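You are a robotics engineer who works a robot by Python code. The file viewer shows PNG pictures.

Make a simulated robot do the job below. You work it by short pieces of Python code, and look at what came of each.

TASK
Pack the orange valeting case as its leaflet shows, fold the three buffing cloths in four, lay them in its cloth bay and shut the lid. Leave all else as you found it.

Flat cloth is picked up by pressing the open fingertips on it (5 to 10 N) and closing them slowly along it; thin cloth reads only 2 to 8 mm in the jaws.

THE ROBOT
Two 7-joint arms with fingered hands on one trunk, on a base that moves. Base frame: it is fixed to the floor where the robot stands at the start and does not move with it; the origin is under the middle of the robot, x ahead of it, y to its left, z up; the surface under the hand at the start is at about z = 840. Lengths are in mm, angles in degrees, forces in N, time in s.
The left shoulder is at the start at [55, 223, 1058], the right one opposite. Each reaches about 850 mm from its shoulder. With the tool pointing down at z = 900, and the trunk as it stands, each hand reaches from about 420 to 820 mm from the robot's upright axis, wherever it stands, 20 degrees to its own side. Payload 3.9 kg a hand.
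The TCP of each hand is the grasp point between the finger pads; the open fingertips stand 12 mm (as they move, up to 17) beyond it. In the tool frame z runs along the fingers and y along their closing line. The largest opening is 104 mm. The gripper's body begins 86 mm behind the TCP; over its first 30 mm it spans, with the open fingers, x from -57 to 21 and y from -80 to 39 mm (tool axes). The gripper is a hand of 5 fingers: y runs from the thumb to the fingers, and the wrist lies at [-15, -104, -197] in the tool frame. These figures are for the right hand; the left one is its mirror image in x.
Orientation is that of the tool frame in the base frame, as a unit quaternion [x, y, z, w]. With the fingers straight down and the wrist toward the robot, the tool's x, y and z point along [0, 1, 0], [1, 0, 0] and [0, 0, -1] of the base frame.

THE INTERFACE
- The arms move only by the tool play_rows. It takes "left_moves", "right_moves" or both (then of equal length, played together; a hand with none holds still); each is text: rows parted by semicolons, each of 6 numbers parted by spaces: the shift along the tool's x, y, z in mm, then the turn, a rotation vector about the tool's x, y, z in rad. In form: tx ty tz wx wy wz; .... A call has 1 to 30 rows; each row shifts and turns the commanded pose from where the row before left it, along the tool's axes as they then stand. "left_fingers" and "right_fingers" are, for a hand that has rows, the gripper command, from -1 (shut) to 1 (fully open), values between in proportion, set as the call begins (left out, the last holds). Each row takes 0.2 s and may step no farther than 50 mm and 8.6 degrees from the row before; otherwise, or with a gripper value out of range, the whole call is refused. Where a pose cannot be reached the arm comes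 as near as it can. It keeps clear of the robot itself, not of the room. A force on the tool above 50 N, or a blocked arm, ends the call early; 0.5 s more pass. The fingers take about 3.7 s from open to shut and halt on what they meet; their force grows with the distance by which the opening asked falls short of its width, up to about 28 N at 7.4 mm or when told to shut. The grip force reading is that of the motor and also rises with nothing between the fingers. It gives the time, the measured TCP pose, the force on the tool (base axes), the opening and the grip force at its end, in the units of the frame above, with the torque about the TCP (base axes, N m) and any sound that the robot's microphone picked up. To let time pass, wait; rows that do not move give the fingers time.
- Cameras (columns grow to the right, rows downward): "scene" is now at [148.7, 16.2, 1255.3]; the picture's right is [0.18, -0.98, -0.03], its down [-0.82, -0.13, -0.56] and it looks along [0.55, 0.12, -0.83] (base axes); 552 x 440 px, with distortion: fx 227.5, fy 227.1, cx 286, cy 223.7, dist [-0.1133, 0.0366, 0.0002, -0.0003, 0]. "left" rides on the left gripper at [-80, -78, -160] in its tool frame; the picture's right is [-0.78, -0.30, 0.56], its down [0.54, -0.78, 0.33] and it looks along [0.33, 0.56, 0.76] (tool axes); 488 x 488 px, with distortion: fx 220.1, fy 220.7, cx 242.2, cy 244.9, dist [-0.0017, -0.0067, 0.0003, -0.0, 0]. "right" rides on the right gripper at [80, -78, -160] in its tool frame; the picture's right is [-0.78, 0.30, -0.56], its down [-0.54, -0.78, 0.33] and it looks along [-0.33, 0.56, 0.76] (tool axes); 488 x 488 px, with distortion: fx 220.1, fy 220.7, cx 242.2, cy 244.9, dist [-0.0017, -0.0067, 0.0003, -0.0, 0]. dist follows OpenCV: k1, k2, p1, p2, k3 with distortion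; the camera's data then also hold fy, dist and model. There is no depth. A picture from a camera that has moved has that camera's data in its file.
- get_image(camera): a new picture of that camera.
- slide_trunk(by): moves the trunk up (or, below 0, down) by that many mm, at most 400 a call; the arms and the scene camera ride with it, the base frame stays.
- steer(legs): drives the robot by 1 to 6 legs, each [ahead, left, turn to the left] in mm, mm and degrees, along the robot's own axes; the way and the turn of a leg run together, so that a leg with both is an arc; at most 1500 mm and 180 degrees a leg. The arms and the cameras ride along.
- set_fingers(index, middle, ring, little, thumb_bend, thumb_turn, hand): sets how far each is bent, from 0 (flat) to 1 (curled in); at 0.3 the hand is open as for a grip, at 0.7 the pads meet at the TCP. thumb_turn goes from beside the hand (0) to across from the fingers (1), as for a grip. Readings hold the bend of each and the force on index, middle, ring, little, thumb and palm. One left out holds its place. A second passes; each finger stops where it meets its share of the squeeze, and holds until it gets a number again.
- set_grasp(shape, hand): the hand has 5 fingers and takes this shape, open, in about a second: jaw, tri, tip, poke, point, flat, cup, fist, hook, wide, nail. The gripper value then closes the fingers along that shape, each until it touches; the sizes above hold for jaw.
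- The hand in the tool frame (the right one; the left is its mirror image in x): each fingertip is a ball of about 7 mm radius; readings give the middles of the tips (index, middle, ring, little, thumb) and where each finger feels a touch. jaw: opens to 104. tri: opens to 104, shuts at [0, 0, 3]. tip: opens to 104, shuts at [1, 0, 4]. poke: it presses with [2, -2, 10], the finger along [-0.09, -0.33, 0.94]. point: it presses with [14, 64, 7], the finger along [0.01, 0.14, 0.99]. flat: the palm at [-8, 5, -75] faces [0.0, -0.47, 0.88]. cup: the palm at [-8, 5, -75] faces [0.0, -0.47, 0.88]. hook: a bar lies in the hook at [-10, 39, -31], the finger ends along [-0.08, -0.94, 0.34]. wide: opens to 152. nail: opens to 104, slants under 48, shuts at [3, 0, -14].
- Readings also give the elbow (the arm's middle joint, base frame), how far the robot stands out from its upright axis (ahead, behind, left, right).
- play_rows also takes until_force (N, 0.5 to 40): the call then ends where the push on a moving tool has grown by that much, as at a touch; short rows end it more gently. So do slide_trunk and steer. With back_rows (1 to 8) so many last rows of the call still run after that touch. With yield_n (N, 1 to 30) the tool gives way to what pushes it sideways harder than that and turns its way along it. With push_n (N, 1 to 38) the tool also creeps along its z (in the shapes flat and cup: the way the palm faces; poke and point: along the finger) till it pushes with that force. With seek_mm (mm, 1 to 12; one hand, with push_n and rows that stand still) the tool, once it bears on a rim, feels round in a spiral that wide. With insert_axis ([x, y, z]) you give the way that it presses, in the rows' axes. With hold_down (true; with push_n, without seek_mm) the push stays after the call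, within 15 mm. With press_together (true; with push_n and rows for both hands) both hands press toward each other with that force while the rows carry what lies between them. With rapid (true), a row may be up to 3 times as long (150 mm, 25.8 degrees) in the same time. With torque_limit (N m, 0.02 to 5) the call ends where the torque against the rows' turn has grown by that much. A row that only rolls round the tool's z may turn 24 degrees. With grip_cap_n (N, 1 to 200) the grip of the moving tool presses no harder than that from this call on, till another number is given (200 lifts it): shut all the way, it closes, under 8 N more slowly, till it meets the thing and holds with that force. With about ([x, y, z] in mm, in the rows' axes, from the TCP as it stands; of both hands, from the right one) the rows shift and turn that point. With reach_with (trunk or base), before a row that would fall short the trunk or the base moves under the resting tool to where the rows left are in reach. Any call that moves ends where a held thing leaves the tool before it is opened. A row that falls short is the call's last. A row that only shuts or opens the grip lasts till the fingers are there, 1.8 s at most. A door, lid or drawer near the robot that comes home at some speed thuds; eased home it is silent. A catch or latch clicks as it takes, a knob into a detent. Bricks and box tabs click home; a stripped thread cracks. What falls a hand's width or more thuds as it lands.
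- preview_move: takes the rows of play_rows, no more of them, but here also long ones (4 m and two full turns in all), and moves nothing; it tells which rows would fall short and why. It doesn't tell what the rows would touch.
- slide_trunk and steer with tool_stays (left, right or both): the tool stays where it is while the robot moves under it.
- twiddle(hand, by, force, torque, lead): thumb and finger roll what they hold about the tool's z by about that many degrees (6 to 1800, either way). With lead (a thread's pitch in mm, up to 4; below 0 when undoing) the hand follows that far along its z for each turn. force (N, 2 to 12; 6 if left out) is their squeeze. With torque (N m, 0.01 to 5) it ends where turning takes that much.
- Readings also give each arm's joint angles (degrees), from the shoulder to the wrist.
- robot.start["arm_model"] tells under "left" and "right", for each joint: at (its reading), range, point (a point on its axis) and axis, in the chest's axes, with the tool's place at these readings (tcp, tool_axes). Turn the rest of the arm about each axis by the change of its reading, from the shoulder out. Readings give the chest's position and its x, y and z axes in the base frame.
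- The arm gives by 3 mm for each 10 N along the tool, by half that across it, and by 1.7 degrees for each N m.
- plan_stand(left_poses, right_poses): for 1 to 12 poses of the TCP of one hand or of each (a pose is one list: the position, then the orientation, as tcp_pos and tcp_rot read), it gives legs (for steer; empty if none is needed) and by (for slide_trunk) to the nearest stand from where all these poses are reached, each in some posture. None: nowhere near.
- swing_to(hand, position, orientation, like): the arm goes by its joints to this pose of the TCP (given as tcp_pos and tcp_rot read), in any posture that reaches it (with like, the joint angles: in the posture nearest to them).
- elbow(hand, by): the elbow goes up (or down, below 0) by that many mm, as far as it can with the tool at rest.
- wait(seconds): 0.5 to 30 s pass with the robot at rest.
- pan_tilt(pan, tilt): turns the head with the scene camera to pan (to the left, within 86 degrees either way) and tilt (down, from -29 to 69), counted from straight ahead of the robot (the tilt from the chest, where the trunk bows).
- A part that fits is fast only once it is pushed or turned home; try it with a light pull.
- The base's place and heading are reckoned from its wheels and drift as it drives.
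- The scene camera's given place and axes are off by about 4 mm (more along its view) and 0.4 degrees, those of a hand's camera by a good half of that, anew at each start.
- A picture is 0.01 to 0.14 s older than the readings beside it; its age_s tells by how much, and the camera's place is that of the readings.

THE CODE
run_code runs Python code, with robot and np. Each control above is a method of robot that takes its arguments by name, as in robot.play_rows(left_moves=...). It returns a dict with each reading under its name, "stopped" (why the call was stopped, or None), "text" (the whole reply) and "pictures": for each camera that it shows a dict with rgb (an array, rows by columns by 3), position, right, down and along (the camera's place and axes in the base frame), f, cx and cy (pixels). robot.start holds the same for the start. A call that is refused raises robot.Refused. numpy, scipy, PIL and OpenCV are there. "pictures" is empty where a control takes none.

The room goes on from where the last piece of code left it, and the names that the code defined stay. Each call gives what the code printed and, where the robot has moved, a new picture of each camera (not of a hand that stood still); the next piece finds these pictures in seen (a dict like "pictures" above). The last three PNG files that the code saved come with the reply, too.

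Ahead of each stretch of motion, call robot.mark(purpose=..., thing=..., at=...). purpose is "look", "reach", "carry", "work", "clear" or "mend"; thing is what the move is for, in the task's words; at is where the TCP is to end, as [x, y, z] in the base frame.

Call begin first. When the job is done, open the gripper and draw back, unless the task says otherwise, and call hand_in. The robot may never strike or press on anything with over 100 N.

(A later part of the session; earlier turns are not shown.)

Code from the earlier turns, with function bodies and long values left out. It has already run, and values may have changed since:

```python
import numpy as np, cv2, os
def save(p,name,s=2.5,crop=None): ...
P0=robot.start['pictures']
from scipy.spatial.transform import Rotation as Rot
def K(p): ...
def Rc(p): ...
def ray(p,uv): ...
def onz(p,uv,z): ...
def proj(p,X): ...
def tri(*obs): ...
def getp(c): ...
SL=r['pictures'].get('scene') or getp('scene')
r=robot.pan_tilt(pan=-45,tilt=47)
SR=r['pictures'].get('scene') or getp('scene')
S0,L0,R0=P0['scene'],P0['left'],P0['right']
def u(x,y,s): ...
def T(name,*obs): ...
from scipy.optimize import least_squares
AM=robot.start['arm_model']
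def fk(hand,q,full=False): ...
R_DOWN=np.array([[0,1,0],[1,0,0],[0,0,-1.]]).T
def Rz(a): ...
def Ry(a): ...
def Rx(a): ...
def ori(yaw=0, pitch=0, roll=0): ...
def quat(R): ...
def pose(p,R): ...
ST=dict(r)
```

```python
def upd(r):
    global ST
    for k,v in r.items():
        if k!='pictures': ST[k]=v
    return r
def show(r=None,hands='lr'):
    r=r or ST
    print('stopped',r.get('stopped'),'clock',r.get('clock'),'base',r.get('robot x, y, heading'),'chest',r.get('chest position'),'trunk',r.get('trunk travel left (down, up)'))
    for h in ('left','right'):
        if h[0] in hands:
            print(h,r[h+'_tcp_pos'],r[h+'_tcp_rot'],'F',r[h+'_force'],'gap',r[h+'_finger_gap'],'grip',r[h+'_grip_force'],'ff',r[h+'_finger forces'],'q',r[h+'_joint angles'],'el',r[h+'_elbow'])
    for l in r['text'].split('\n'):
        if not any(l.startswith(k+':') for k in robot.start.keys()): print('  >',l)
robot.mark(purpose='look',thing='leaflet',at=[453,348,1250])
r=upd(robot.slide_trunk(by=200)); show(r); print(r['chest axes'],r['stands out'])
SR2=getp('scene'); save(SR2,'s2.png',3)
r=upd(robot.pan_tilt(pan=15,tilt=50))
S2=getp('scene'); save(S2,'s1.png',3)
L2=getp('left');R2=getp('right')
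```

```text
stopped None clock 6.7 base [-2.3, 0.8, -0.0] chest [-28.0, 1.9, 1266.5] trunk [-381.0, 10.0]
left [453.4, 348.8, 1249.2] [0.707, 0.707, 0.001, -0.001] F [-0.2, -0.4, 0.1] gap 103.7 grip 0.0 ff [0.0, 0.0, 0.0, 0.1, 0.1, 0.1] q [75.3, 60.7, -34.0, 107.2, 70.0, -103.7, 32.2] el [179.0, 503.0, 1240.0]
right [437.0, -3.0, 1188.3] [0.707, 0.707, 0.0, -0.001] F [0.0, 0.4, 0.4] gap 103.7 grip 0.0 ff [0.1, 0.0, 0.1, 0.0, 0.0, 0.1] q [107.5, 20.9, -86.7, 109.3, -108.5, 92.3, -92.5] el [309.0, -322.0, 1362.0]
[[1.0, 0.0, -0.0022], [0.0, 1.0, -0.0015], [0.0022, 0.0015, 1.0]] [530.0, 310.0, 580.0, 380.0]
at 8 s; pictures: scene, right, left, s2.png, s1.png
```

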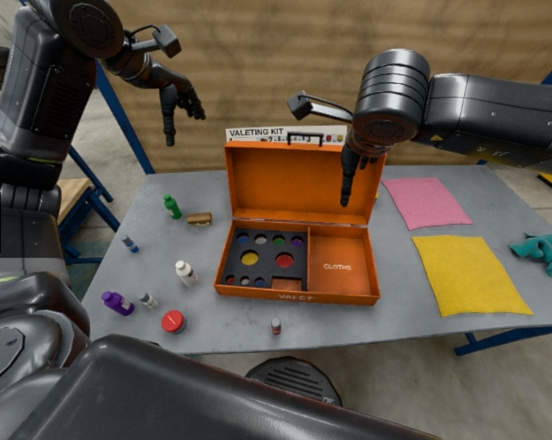

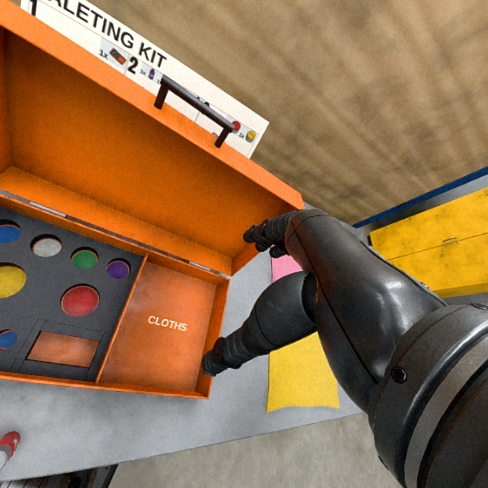

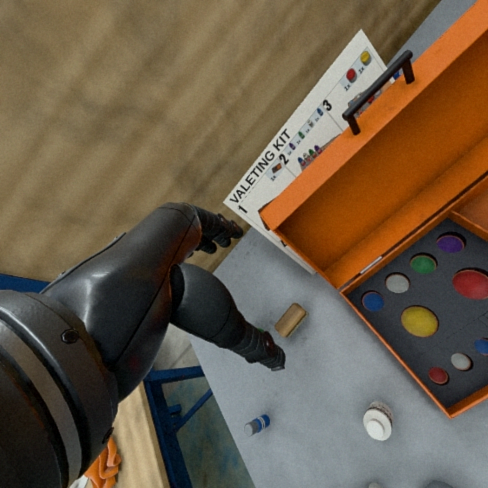

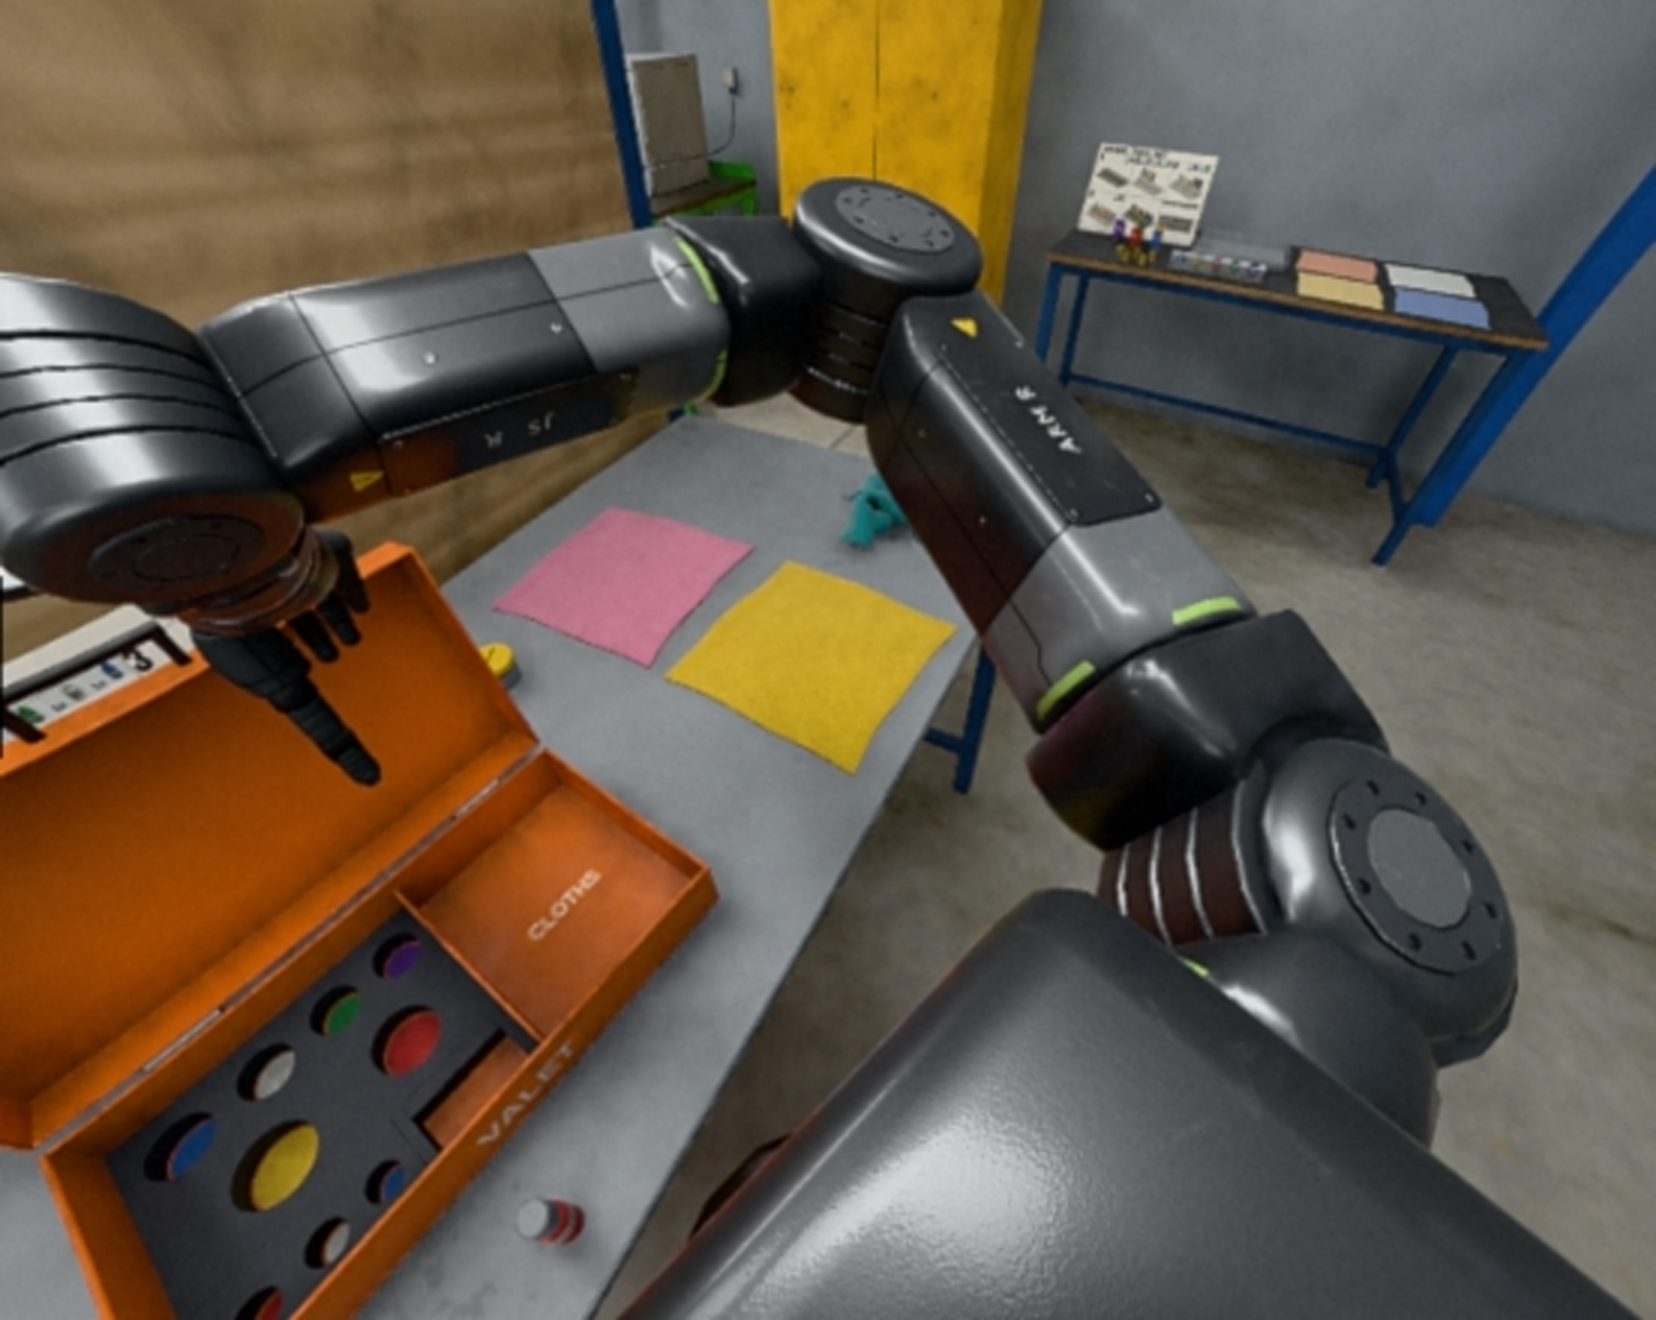

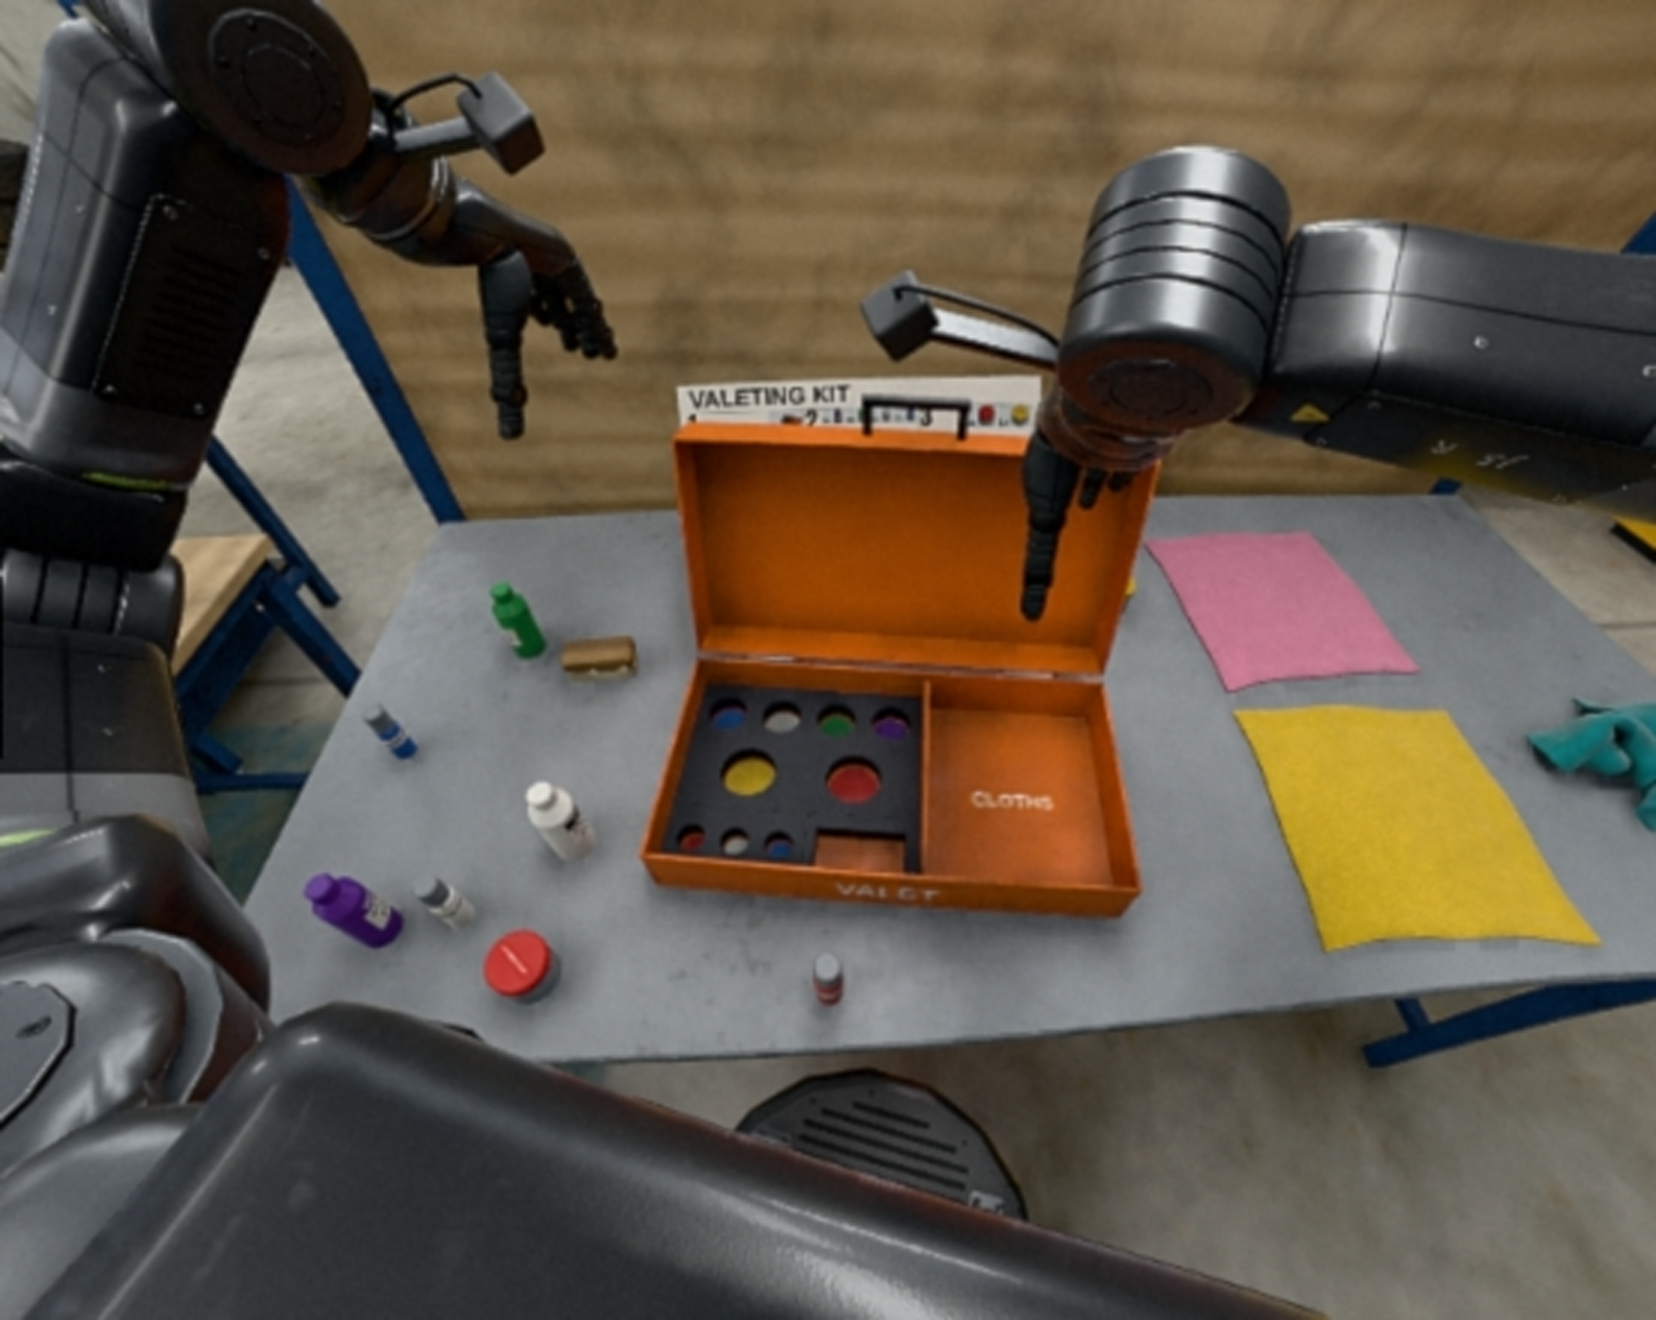

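```python
save(L2,'l.png',5,(210,10,450,290)); save(R2,'r.png',5,(0,0,310,220))
print(L2['position'],R2['position'],S2['position'])
```

```text
[ 373.7  269.3 1409. ] [ 359.9   77.3 1348.1] [  67.6   22.1 1472.3]
at 8 s; pictures: l.png, r.png
```

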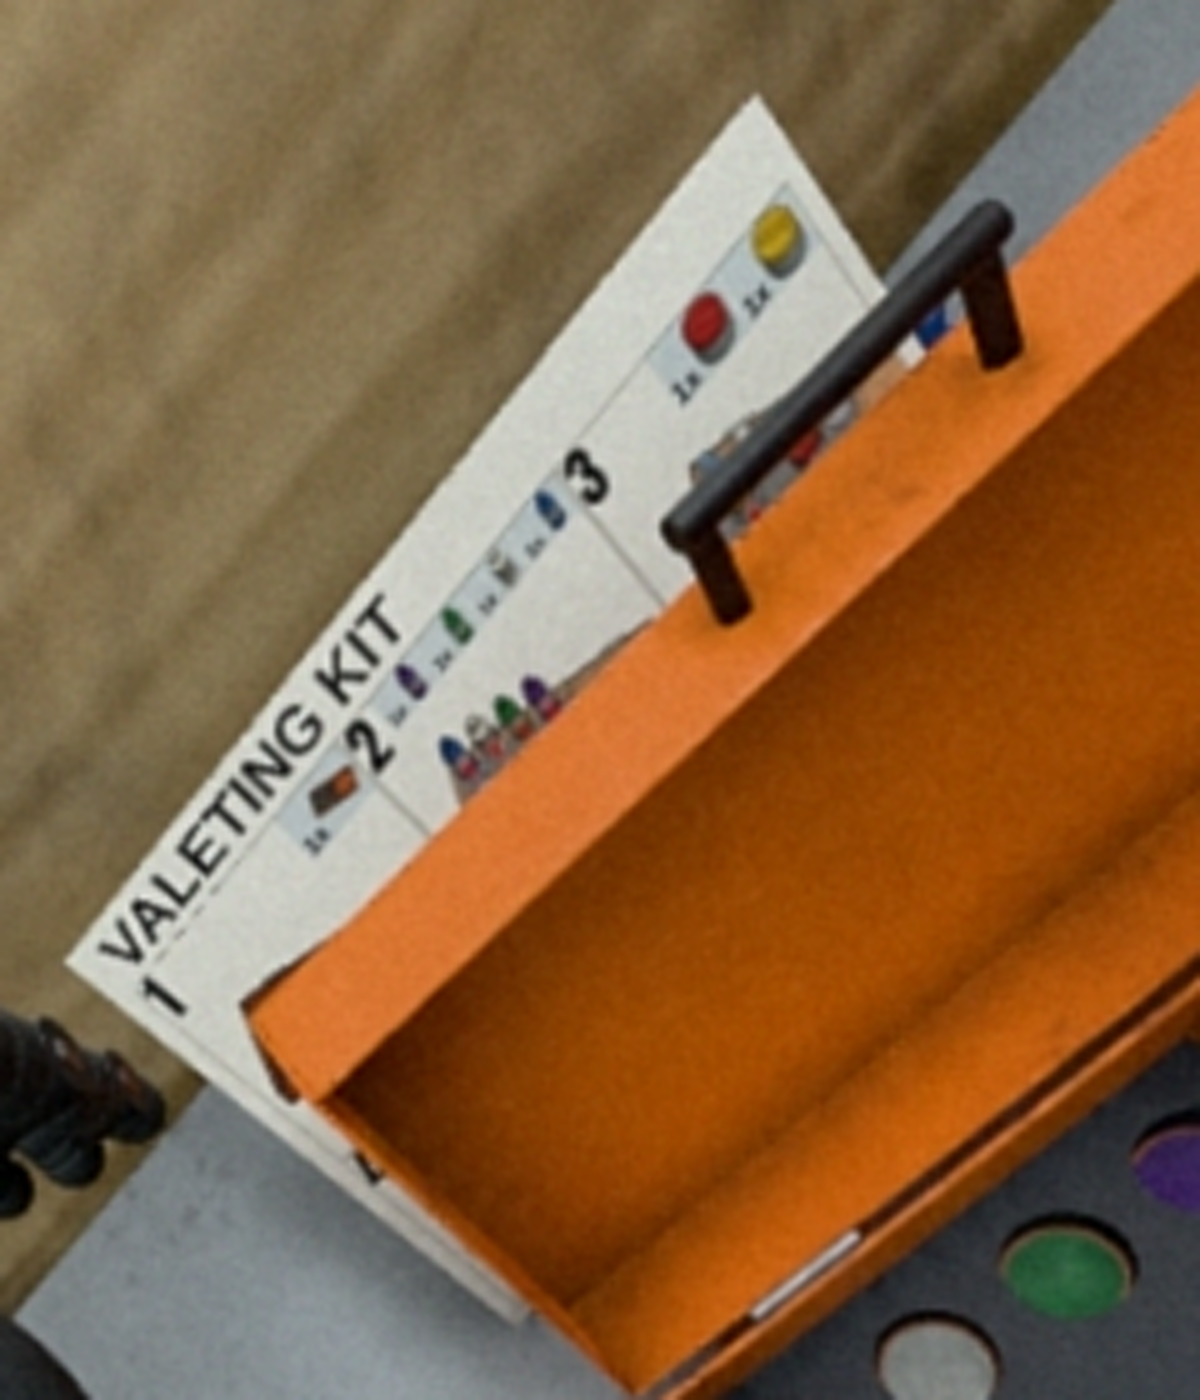

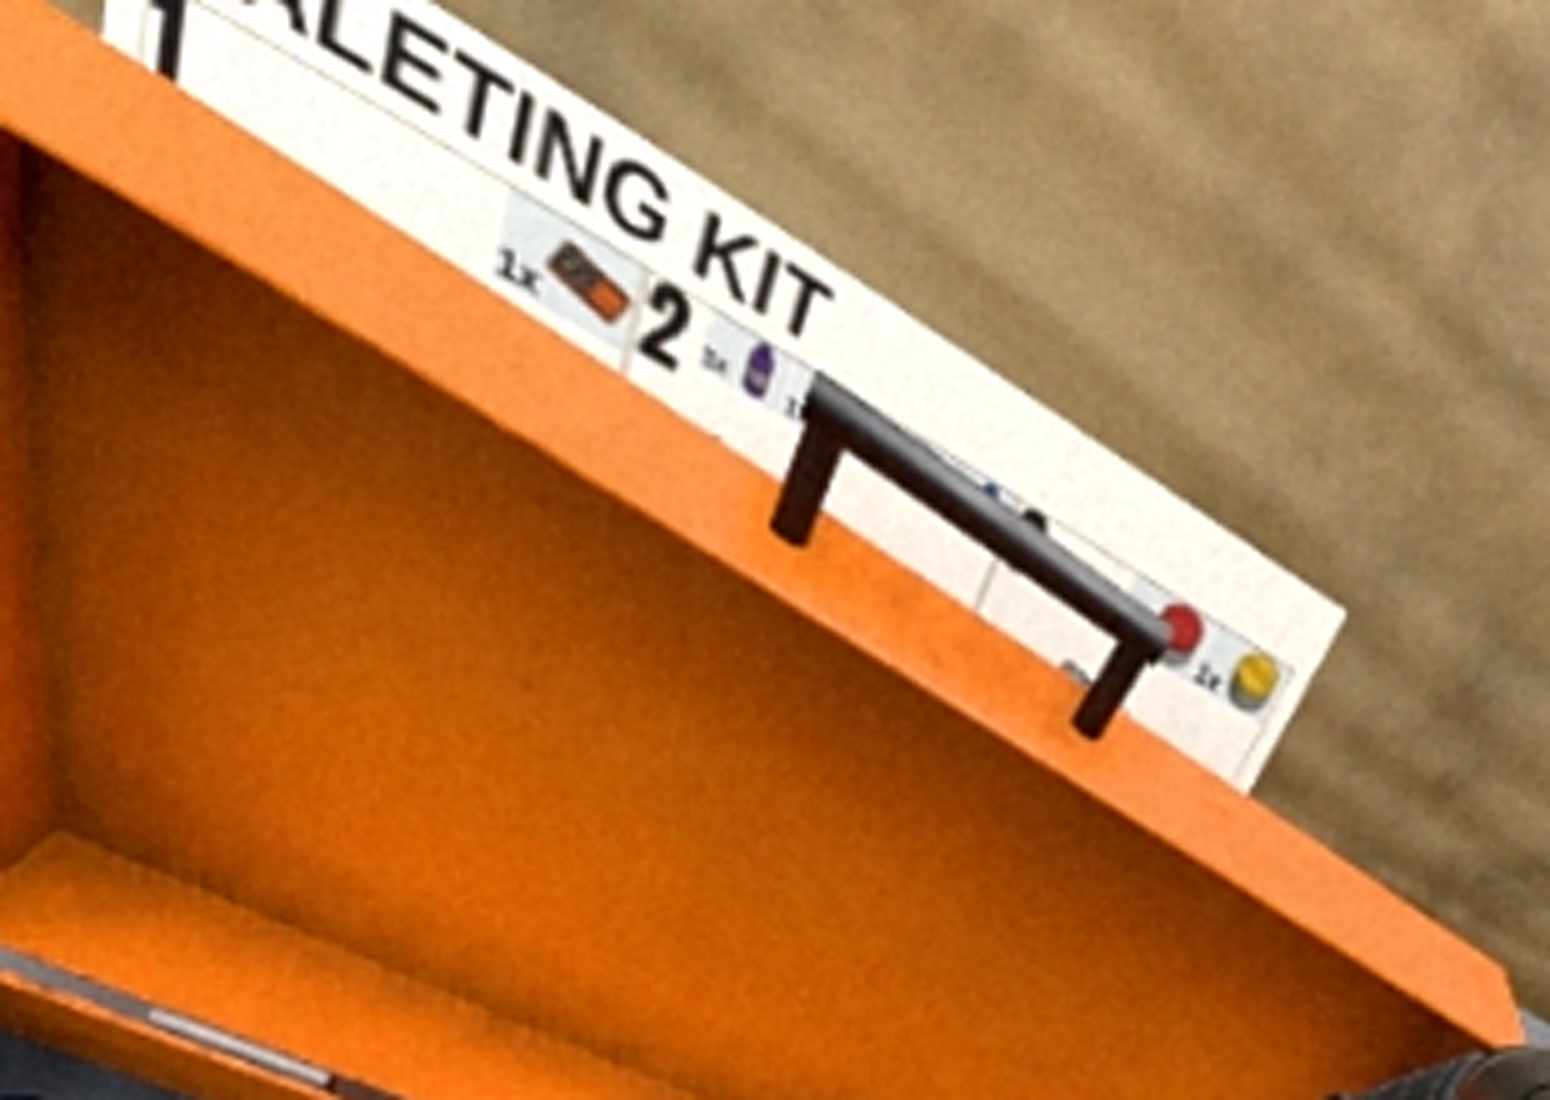

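```python
def uc(x,y,s,x0=0,y0=0): return ((x+0.5)/s-0.5+x0,(y+0.5)/s-0.5+y0)
def T(name,*obs):
    X,e=tri(*[(o[0],uc(*o[1:])) for o in obs]); print(name,X.round(1),e); return X
l=lambda x,y:(L2,x,y,5,210,10); rr=lambda x,y:(R2,x,y,5,0,0)
LTL=T('leafTL',l(66,961),(S2,677,388,3),(L0,343,344,2.5),(S0,498,116,3))
LTR=T('leafTR',l(757,93),(S2,1040,376,3),rr(1347,613),(S0,1021,73,3))
LBL=T('leafBL',l(520,1324),(L0,699,629,2.5))
T('lid TL front',l(318,1102),(S2,675,440,3),(L0,397,340,2.5),(S0,455,130,3))
T('lid TL back',l(247,1010),(S2,686,426,3))
T('lid TR front',(R0,1135,320,2.5),(SR2,412,550,3),rr(1527,1047))
T('lid TR back',(SR2,390,543,3),rr(1503,970))
T('handleL',l(675,530),rr(815,392),(S2,864,403,3),(S0,750,42,3))
T('handleR',l(1000,215),rr(1165,642),(S2,969,407,3),(S0,923,37,3))
T('handleL foot',l(732,612),rr(790,533),(S2,868,433,3))
print(onz(L2,uc(930,325,5,210,10),900),onz(L2,uc(930,325,5,210,10),860))
T('yjar top',(SR2,494,658,3),(SR,383,422,3))
```

```text
leafTL [ 724.8  412.1 1099.6] [0.17, 0.64, 1.99, 0.87]
leafTR [ 859.2   12.2 1100.2] [2.51, 0.43, 0.77, 0.79]
leafBL [574.2 358.  851.1] [0.6, 0.8]
lid TL front [ 563.4  331.9 1137.7] [0.94, 1.18, 5.34, 0.88]
lid TL back [ 622.9  346.5 1116.9] [1.68, 0.96]
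lid TR front [ 651.7 -105.2 1137.4] [2.57, 0.98, 2.11]
lid TR back [ 703.6  -97.4 1121.2] [0.11, 0.15]
handleL [ 633.1  168.4 1160.7] [2.22, 2.32, 1.0, 0.11]
handleR [ 648.8   71.1 1162.2] [4.19, 1.33, 1.02, 1.5]
handleL foot [ 624.3  162.1 1132.2] [0.82, 1.54, 0.38]
[916.69930608 -88.60850271 900.        ] [ 959.37115725 -116.73490764  860.        ]
yjar top [ 783.  -143.5  879.6] [1.0, 1.41]
at 8 s; pictures: none, as the robot has not moved
```

```python
s2=lambda x,y:(S2,x,y,3); s0=lambda x,y:(S0,x,y,3); sl=lambda x,y:(SL,x,y,3)
T('white top',s2(541,794),s0(316,707),sl(741,567),(L2,376,430,1))
T('green top',s2(501,591),s0(289,443),sl(794,349))
T('purple top',s2(319,886))if 0 else None
T('bluepen top',s2(374,714),s0(92,626),(L0,434,1177,2.5),(L2,247,430,1))
T('redpen top',s2(827,966),s0(761,930),sl(1022,951),(SR,335,1245,3),(SR2,535,1220,3))
T('redjar top',s2(518,962),s0(297,961),sl(644,760))
T('tab BL',s2(441,523),s0(250,398),sl(769,305))
T('tab BR',s2(1459,494),(SR2,682,417,3),(R0,1003,535,2.5))
T('pink near-left',s2(1228,691),s0(1299,508),(SR,594,459,3),(SR2,651,666,3))
T('pink near-right',s2(1418,671),s0(1540,469),(SR,738,341,3),(SR2,754,546,3))
T('yel near-left',s2(1326,950),s0(1490,836),(SR2,853,772,3),(R2,267,412,1))
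for n,x,y in [('pinkFL',1146,541),('pinkFR',1309,533),('yelFL',1234,711),('yelFR',1449,711),('yelNR',1601,943),('edge',560,1061),('edge',1650,975),('ledge',250,900)]:
    print(n,onz(S2,uc(x,y,3),841).round(0))

LIM={h:np.array(AM[h]['range']) for h in AM}
def chest(st=None):
    st=st or ST; return np.array(st['chest position'],float),np.array(st['chest axes'],float).T
def ik(hand,p,R,q0,ch=None,w=0.02,qref=None):
    c,C=ch or chest(); pc=C.T@(np.array(p,float)-c); Rl=C.T@R
    qref=np.array(q0 if qref is None else qref,float)
    def f(q):
        P,Rt=fk(hand,q); return np.r_[P-pc,Rot.from_matrix(Rt@Rl.T).as_rotvec()*300,w*(q-qref)]
    lo,hi=LIM[hand][:,0]+2,LIM[hand][:,1]-2
    s=least_squares(f,np.clip(q0,lo+.1,hi-.1),bounds=(lo,hi),max_nfev=60)
    e=np.linalg.norm(s.fun[:6]); pts=fk(hand,s.x,True)[2]@C.T+c
    return s.x,e,pts
for h in AM:
    c,C=chest(); P,Rt,pts=fk(h,ST[h+'_joint angles'],True); print(C@P+c,ST[h+'_tcp_pos'],C@pts[3]+c,ST[h+'_elbow'])
CAM={'left':(np.array([-80,-78,-160.]),None),'right':(np.array([80,-78,-160.]),None)}
def tcp(h,st=None):
    st=st or ST; return np.array(st[h+'_tcp_pos'],float),Rot.from_quat(st[h+'_tcp_rot']).as_matrix()
for h,p in (('left',L2),('right',R2)):
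    P,Rt=tcp(h); CAM[h]=(Rt.T@(p['position']-P),Rc(p)@Rt); print(CAM[h])
def vcam(h,P,Rt):
    p=dict(L2 if h=='left' else R2); p['position']=np.array(P)+Rt@CAM[h][0]; M=CAM[h][1]@Rt.T; p['right'],p['down'],p['along']=M; return p
```

```text
white top [280.5 372.6 943.7] [0.6, 1.62, 0.12, 1.84]
green top [510.8 574.6 936.8] [0.1, 0.6, 0.51]
bluepen top [326.  625.7 915.1] [0.8, 1.78, 1.34, 1.77]
redpen top [217.9  88.1 906.4] [0.16, 0.2, 1.34, 1.14, 0.75]
redjar top [154.  350.3 876.4] [0.25, 0.28, 0.56]
tab BL [708.8 878.1 829.9] [0.67, 0.36, 0.82]
tab BR [1212.9 -718.4  847.1] [1.41, 0.78, 0.3]
pink near-left [ 670.8 -290.9  835. ] [0.94, 0.25, 0.46, 0.5]
pink near-right [ 770.5 -546.5  839.2] [0.93, 0.44, 0.05, 0.84]
yel near-left [ 359.3 -357.   845.5] [0.98, 1.56, 1.03, 1.13]
pinkFL [ 929. -188.  841.]
pinkFR [1026. -443.  841.]
yelFL [ 633. -289.  841.]
yelFR [ 704. -563.  841.]
yelNR [ 431. -627.  841.]
edge [ 96. 291. 841.]
edge [ 410. -656.  841.]
ledge [131. 670. 841.]
[ 451.71073557  347.33080044 1251.3101297 ] [453.5, 348.8, 1249.7] [ 178.9617332   503.5778144  1239.94312467] [179.0, 503.0, 1240.0]
[ 435.96892944   -4.74598567 1190.15172063] [437.2, -3.1, 1188.8] [ 308.63749529 -321.44941935 1361.88909566] [309.0, -322.0, 1362.0]
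(array([ -78.82298745,  -80.02393633, -159.52393633]), array([[-0.77703353, -0.29759708,  0.55470292],
       [ 0.53545484, -0.77588705,  0.33381295],
       [ 0.33107258,  0.55644183,  0.76214183]]))
(array([  80.62516027,  -77.52516027, -159.07662636]), array([[-0.77511194,  0.29651194, -0.55791685],
       [-0.53576898, -0.77643102,  0.33174106],
       [-0.3348769 ,  0.5559769 ,  0.76074148]]))
at 8 s; pictures: none, as the robot has not moved
```

```python
from matplotlib.path import Path as MP
```

```text
Traceback (most recent call last):
  File "code9", line 2, in <module>
    from matplotlib.path import Path as MP
ModuleNotFoundError: No module named 'matplotlib'
at 8 s; pictures: none, as the robot has not moved
```

```python
maskL=np.zeros((488,488),np.uint8); cv2.fillPoly(maskL,[np.array([(0,285),(45,290),(165,198),(245,222),(240,250),(200,265),(290,350),(280,375),(170,330),(120,400),(70,488),(0,488)])],1)
MASK={'left':maskL,'right':maskL[:,::-1]}
ex=np.array([0.195,-0.981,0]); lid0=np.array([496,319,904.]); e1=np.array([563,332,1138.])-lid0; Ll=np.linalg.norm(e1); e1/=Ll; e2=np.cross(e1,ex); e2*=np.sign(e2[0])
def lid_d(X):
    a=(X-lid0)@np.array([ex,e1,e2]).T
    d1=np.linalg.norm(np.maximum(0,np.maximum(-a,a-np.array([447,Ll,64]))),axis=-1)
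    d2=np.linalg.norm(np.maximum(0,np.maximum(np.array([170,Ll,20])-a,a-np.array([280,Ll+42,44]))),axis=-1)
    return np.minimum(d1,d2)
LBL=np.array([566,356,842.]); lu=LTR-LTL; lv=LBL-LTL; ln=np.cross(lv,lu); ln/=np.linalg.norm(ln); ln*=np.sign(ln[2])
def leaf_d(X):
    B=np.array([lu/np.linalg.norm(lu),lv/np.linalg.norm(lv),ln]); a=(X-LTL)@B.T
    return np.linalg.norm(np.maximum(0,np.maximum(-a,a-np.array([422,305,0]))),axis=-1)
pts_leaf=np.array([LTL+a*lu+b*lv for a in np.linspace(.05,.95,7) for b in (.58,.72,.88)])
def handpts(h,P,R):
    a=np.array([[6,65,10],[-28,65,8],[-45,62,-15],[0,-65,10],[-58,74,-40],[24,74,-40],[0,-60,-50],[-58,30,-100],[24,30,-100],[80,-78,-160],[100,-70,-140]],float)
    if h=='left': a[:,0]*=-1
    return a@R.T+P
def score(h,P,R):
    c=vcam(h,P,R); uv=proj(c,pts_leaf); z=(pts_leaf-c['position'])@c['along']
    s=0
    for X,(a,b),zz in zip(pts_leaf,uv,z):
        if zz<100 or not(3<a<484 and 3<b<484) or MASK[h][int(b),int(a)]: continue
        if lid_d(X+np.linspace(0,1,40)[:,None]*(c['position']-X)).min()<1: continue
        s+=1
    return s
rng=np.random.default_rng(0); res=[]
c,C=chest()
for h in ('left','right'):
    sh=c+C@np.array(AM[h]['point'][1])
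    for i in range(60000):
        y,pi,ro=rng.uniform(-90,90),rng.uniform(-50,30),rng.uniform(-40,40)
        R=ori(y,pi,ro); P=np.array([rng.uniform(550,780),rng.uniform(-300,500),rng.uniform(1050,1260)])
        W=P+R@np.array([15 if h=='left' else -15,-104,-197.])
        if np.linalg.norm(W-sh)>615: continue
        cp=P+R@CAM[h][0]
        if cp[0]+0.195*cp[1]<690: continue
        hp=handpts(h,P,R)
        if lid_d(hp).min()<35 or leaf_d(hp).min()<35: continue
        res.append((score(h,P,R),h,P.round(0),round(y),round(pi),round(ro),cp.round(0)))
res.sort(key=lambda t:-t[0])
for t in res[:25]:
    q,e,pts=ik(t[1],t[2],ori(*t[3:6]),ST[t[1]+'_joint angles']); print(t,q.round(0),round(e,1))
```

```text
(21, 'left', array([ 599.,  495., 1229.]), 88, -27, -19, array([ 621.,  503., 1422.])) [  92.   42.  -43.   44.   44. -105.   86.] 0.0
(21, 'left', array([ 759.,  313., 1136.]), 33, 2, -37, array([ 669.,  294., 1308.])) [ 76.  27. -40.  42.  49. -55.  47.] 0.0
(21, 'left', array([ 624.,  369., 1215.]), 89, -37, -19, array([ 648.,  412., 1404.])) [  86.   34.  -39.   52.   50. -109.  103.] 0.0
(21, 'left', array([ 596.,  426., 1177.]), 48, -41, -39, array([ 603.,  494., 1360.])) [ 76.  46. -31.  50.  70. -96.  67.] 0.0
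(21, 'left', array([ 665.,  255., 1220.]), 87, -15, -15, array([ 699.,  222., 1409.])) [  95.   13.  -54.   38.   35. -108.  103.] 0.0
(21, 'left', array([ 616.,  416., 1233.]), 83, -42, -21, array([ 638.,  472., 1419.])) [  91.   37.  -39.   41.   54. -106.   91.] 0.0
(21, 'left', array([ 760.,  233., 1151.]), 36, 1, -31, array([ 683.,  196., 1326.])) [ 80.  20. -46.  44.  39. -63.  62.] 0.0
(21, 'left', array([ 660.,  337., 1215.]), 79, -30, -23, array([ 672.,  353., 1409.])) [  89.   29.  -43.   47.   46. -102.   96.] 0.0
(21, 'left', array([ 647.,  420., 1188.]), 66, -32, -25, array([ 663.,  442., 1381.])) [ 89.  35. -42.  36.  53. -94.  72.] 0.0
(21, 'left', array([ 607.,  400., 1237.]), 75, -35, -13, array([ 655.,  422., 1425.])) [  97.   32.  -45.   34.   51. -109.   76.] 0.0
(21, 'left', array([ 771.,  245., 1200.]), 40, 3, -33, array([ 689.,  204., 1373.])) [ 85.  19. -47.  41.  38. -63.  64.] 0.0
(21, 'left', array([ 657.,  352., 1226.]), 81, -37, -25, array([ 667.,  395., 1416.])) [  90.   30.  -40.   44.   50. -101.   98.] 0.0
(21, 'left', array([ 626.,  378., 1221.]), 47, -32, -28, array([ 638.,  402., 1414.])) [ 89.  36. -40.  42.  59. -99.  61.] 0.0
(21, 'left', array([ 602.,  442., 1145.]), 65, -40, -29, array([ 618.,  494., 1332.])) [ 75.  46. -34.  51.  62. -96.  77.] 0.0
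(21, 'left', array([ 609.,  342., 1252.]), 83, -44, -12, array([ 661.,  398., 1431.])) [  96.   30.  -44.   36.   58. -113.   92.] 0.0
(21, 'left', array([ 616.,  411., 1145.]), 66, -32, -28, array([ 623.,  437., 1338.])) [ 73.  44. -35.  61.  56. -95.  84.] 0.0
(21, 'left', array([ 650.,  389., 1155.]), 83, -30, -14, array([ 690.,  403., 1346.])) [ 88.  29. -47.  35.  46. -99.  87.] 0.0
(21, 'left', array([ 630.,  438., 1175.]), 77, -28, -23, array([ 642.,  449., 1369.])) [ 82.  40. -40.  51.  48. -98.  86.] 0.0
(21, 'left', array([ 608.,  369., 1214.]), 75, -31, -11, array([ 657.,  376., 1402.])) [  91.   32.  -45.   45.   50. -111.   82.] 0.0
(21, 'left', array([ 609.,  376., 1172.]), 72, -32, -14, array([ 653.,  389., 1362.])) [  83.   36.  -42.   51.   52. -107.   82.] 0.0
(21, 'left', array([ 568.,  478., 1125.]), 88, -37, -17, array([ 597.,  520., 1313.])) [  71.   50.  -34.   59.   56. -103.   93.] 0.0
(21, 'left', array([ 583.,  412., 1120.]), 81, -48, -27, array([ 596.,  491., 1298.])) [ 63.  49. -29.  67.  65. -97. 102.] 0.0
(21, 'left', array([ 567.,  379., 1162.]), 48, -48, -15, array([ 642.,  413., 1339.])) [  87.   35.  -41.   33.   64. -111.   52.] 0.0
(20, 'left', array([ 729.,  355., 1072.]), 50, -12, -38, array([ 676.,  347., 1259.])) [ 69.  31. -39.  47.  45. -62.  69.] 0.0
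(20, 'left', array([ 727.,  340., 1235.]), 55, -6, -36, array([ 666.,  306., 1417.])) [ 85.  29. -43.  50.  38. -77.  76.] 0.0
at 8 s; pictures: none, as the robot has not moved
```

```python
from scipy.interpolate import PchipInterpolator, CubicSpline
from scipy.spatial.transform import RotationSpline
def path(h,wps,v=40,w=7.0,ease=True,start=None,n=None,smooth=True):
    """wps: list of (pos,R or None). returns list of poses, first = start"""
    P0_,R0_=start or tcp(h)
    Ps=[np.array(P0_,float)];Rs=[R0_]
    for p,R in wps:
        Ps.append(np.array(p,float)); Rs.append(Rs[-1] if R is None else R)
    s=[0]
    for i in range(1,len(Ps)):
        d=np.linalg.norm(Ps[i]-Ps[i-1])/v; a=np.degrees(Rot.from_matrix(Rs[i]@Rs[i-1].T).magnitude())/w
        s.append(s[-1]+max(d,a,1e-3))
    s=np.array(s); Ps=np.array(Ps)
    rv=np.array([Rot.from_matrix(R@Rs[0].T).as_rotvec() for R in Rs])
    ss=np.linspace(0,s[-1],400)
    if smooth and len(Ps)>2:
        PP=PchipInterpolator(s,Ps)(ss); RV=PchipInterpolator(s,rv)(ss)
    else:
        PP=np.array([np.interp(ss,s,Ps[:,k]) for k in range(3)]).T; RV=np.array([np.interp(ss,s,rv[:,k]) for k in range(3)]).T
    RR=Rot.from_rotvec(RV)
    ds=np.maximum(np.linalg.norm(np.diff(PP,axis=0),axis=1)/v,np.degrees((RR[1:]*RR[:-1].inv()).magnitude())/w)+1e-9
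    cs=np.r_[0,np.cumsum(ds)]; L=cs[-1]
    N=n or max(1,int(np.ceil(L))+(2 if ease and L>1 else 0))
    sp=np.ones(N)
    if ease and N>=4: sp[0]=0.45; sp[-1]=0.3; sp[-2]=0.7
    elif ease and N==3: sp[0]=0.7; sp[-1]=0.5
    tt=np.r_[0,np.cumsum(sp)]/sp.sum()*L
    out=[]
    for t in tt:
        p=np.array([np.interp(t,cs,PP[:,k]) for k in range(3)]); r_=np.array([np.interp(t,cs,RV[:,k]) for k in range(3)])
        out.append((p,Rot.from_rotvec(r_).as_matrix()@Rs[0]))
    return out
def rows(ps):
    o=[]
    for (p0,r0),(p1,r1) in zip(ps[:-1],ps[1:]):
        t=r0.T@(p1-p0); w=Rot.from_matrix(r0.T@r1).as_rotvec()
        o.append('%.3f %.3f %.3f %.5f %.5f %.5f'%(*t,*w))
    return o
ZR='0 0 0 0 0 0'
def brief(t):
    return '\n'.join(l for l in t.split('\n') if not any(l.startswith(k+':') for k in robot.start.keys()))
def prev(h,ps):
    return brief(robot.preview_move(**{h+'_moves':';'.join(rows(ps))})['text'])
PIC={}
def play(L=None,R=None,lf=None,rf=None,hold=0,quiet=False,**kw):
    a={}
    rl=rows(L) if L else None; rr_=rows(R) if R else None
    n=max(len(rl or []),len(rr_ or []))+hold
    if rl is not None: a['left_moves']=';'.join(rl+[ZR]*(n-len(rl)))
    if rr_ is not None: a['right_moves']=';'.join(rr_+[ZR]*(n-len(rr_)))
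    if lf is not None: a['left_fingers']=lf
    if rf is not None: a['right_fingers']=rf
    r=upd(robot.play_rows(**a,**kw)); PIC.update(r['pictures'])
    if not quiet: show(r,('l' if L else '')+('r' if R else ''))
    return r
ps=path('left',[((620,325,1235),ori(20,0,-22)),((745,300,1165),ori(33,0,-37))])
print(len(ps),min(lid_d(handpts('left',*p)).min() for p in ps),min(leaf_d(handpts('left',*p)).min() for p in ps))
t=prev('left',ps); print(t)
```

```text
11 62.392989644742634 58.89226000378593
every row is in reach
left fingertips at the last pose, as now bent (base frame): [[796.0, 324.0, 1168.0], [790.0, 335.0, 1157.0], [782.0, 349.0, 1150.0], [767.0, 367.0, 1156.0], [695.0, 265.0, 1166.0]]
at 8 s; pictures: scene
```

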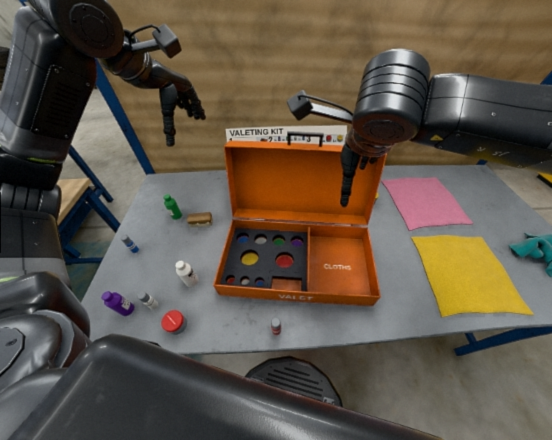

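```python
robot.mark(purpose='look',thing='leaflet',at=[745,300,1165])
r=play(L=ps)
def avgp(c,n=4):
    ps_=[getp(c) for _ in range(n)]; p=dict(ps_[-1]); p['rgb']=np.mean([q['rgb'] for q in ps_],axis=0).round().astype(np.uint8); return p
L3=avgp('left',6)
def rect(p,O,U,V,W,H):
    a,b=np.meshgrid((np.arange(W)+.5)/W,(np.arange(H)+.5)/H)
    X=O+a.reshape(-1,1)*U+b.reshape(-1,1)*V
    c=(X-p['position'])@Rc(p).T; x=c[:,0]/c[:,2]; y=c[:,1]/c[:,2]; k=p['dist']; r2=x*x+y*y; f=1+k[0]*r2+k[1]*r2*r2
    xd=x*f+2*k[2]*x*y+k[3]*(r2+2*x*x); yd=y*f+k[2]*(r2+2*y*y)+2*k[3]*x*y
    return cv2.remap(p['rgb'],(xd*p['f']+p['cx']).reshape(H,W).astype(np.float32),(yd*p['fy']+p['cy']).reshape(H,W).astype(np.float32),cv2.INTER_CUBIC)
save(L3,'l.png',3); save(rect(L3,LTL-0.05*lu-0.05*lv,1.1*lu,1.1*lv,1400,1000),'leaf.png',1)
```

```text
stopped None clock 11.4 base [-2.3, 0.8, -0.0] chest [-26.7, 1.2, 1266.5] trunk [-381.0, 10.0]
left [743.7, 297.5, 1167.8] [0.454, 0.832, -0.153, 0.278] F [-0.3, -0.1, -0.1] gap 103.7 grip 0.0 ff [0.0, 0.0, 0.1, 0.1, 0.1, 0.1] q [75.4, 27.5, -35.0, 49.9, 45.7, -63.7, 51.3] el [301.0, 364.0, 1208.0]
  > left joints allow a turn about the tool's z of: [50.0, -40.0]
at 11 s; pictures: scene, left, l.png, leaf.png
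```

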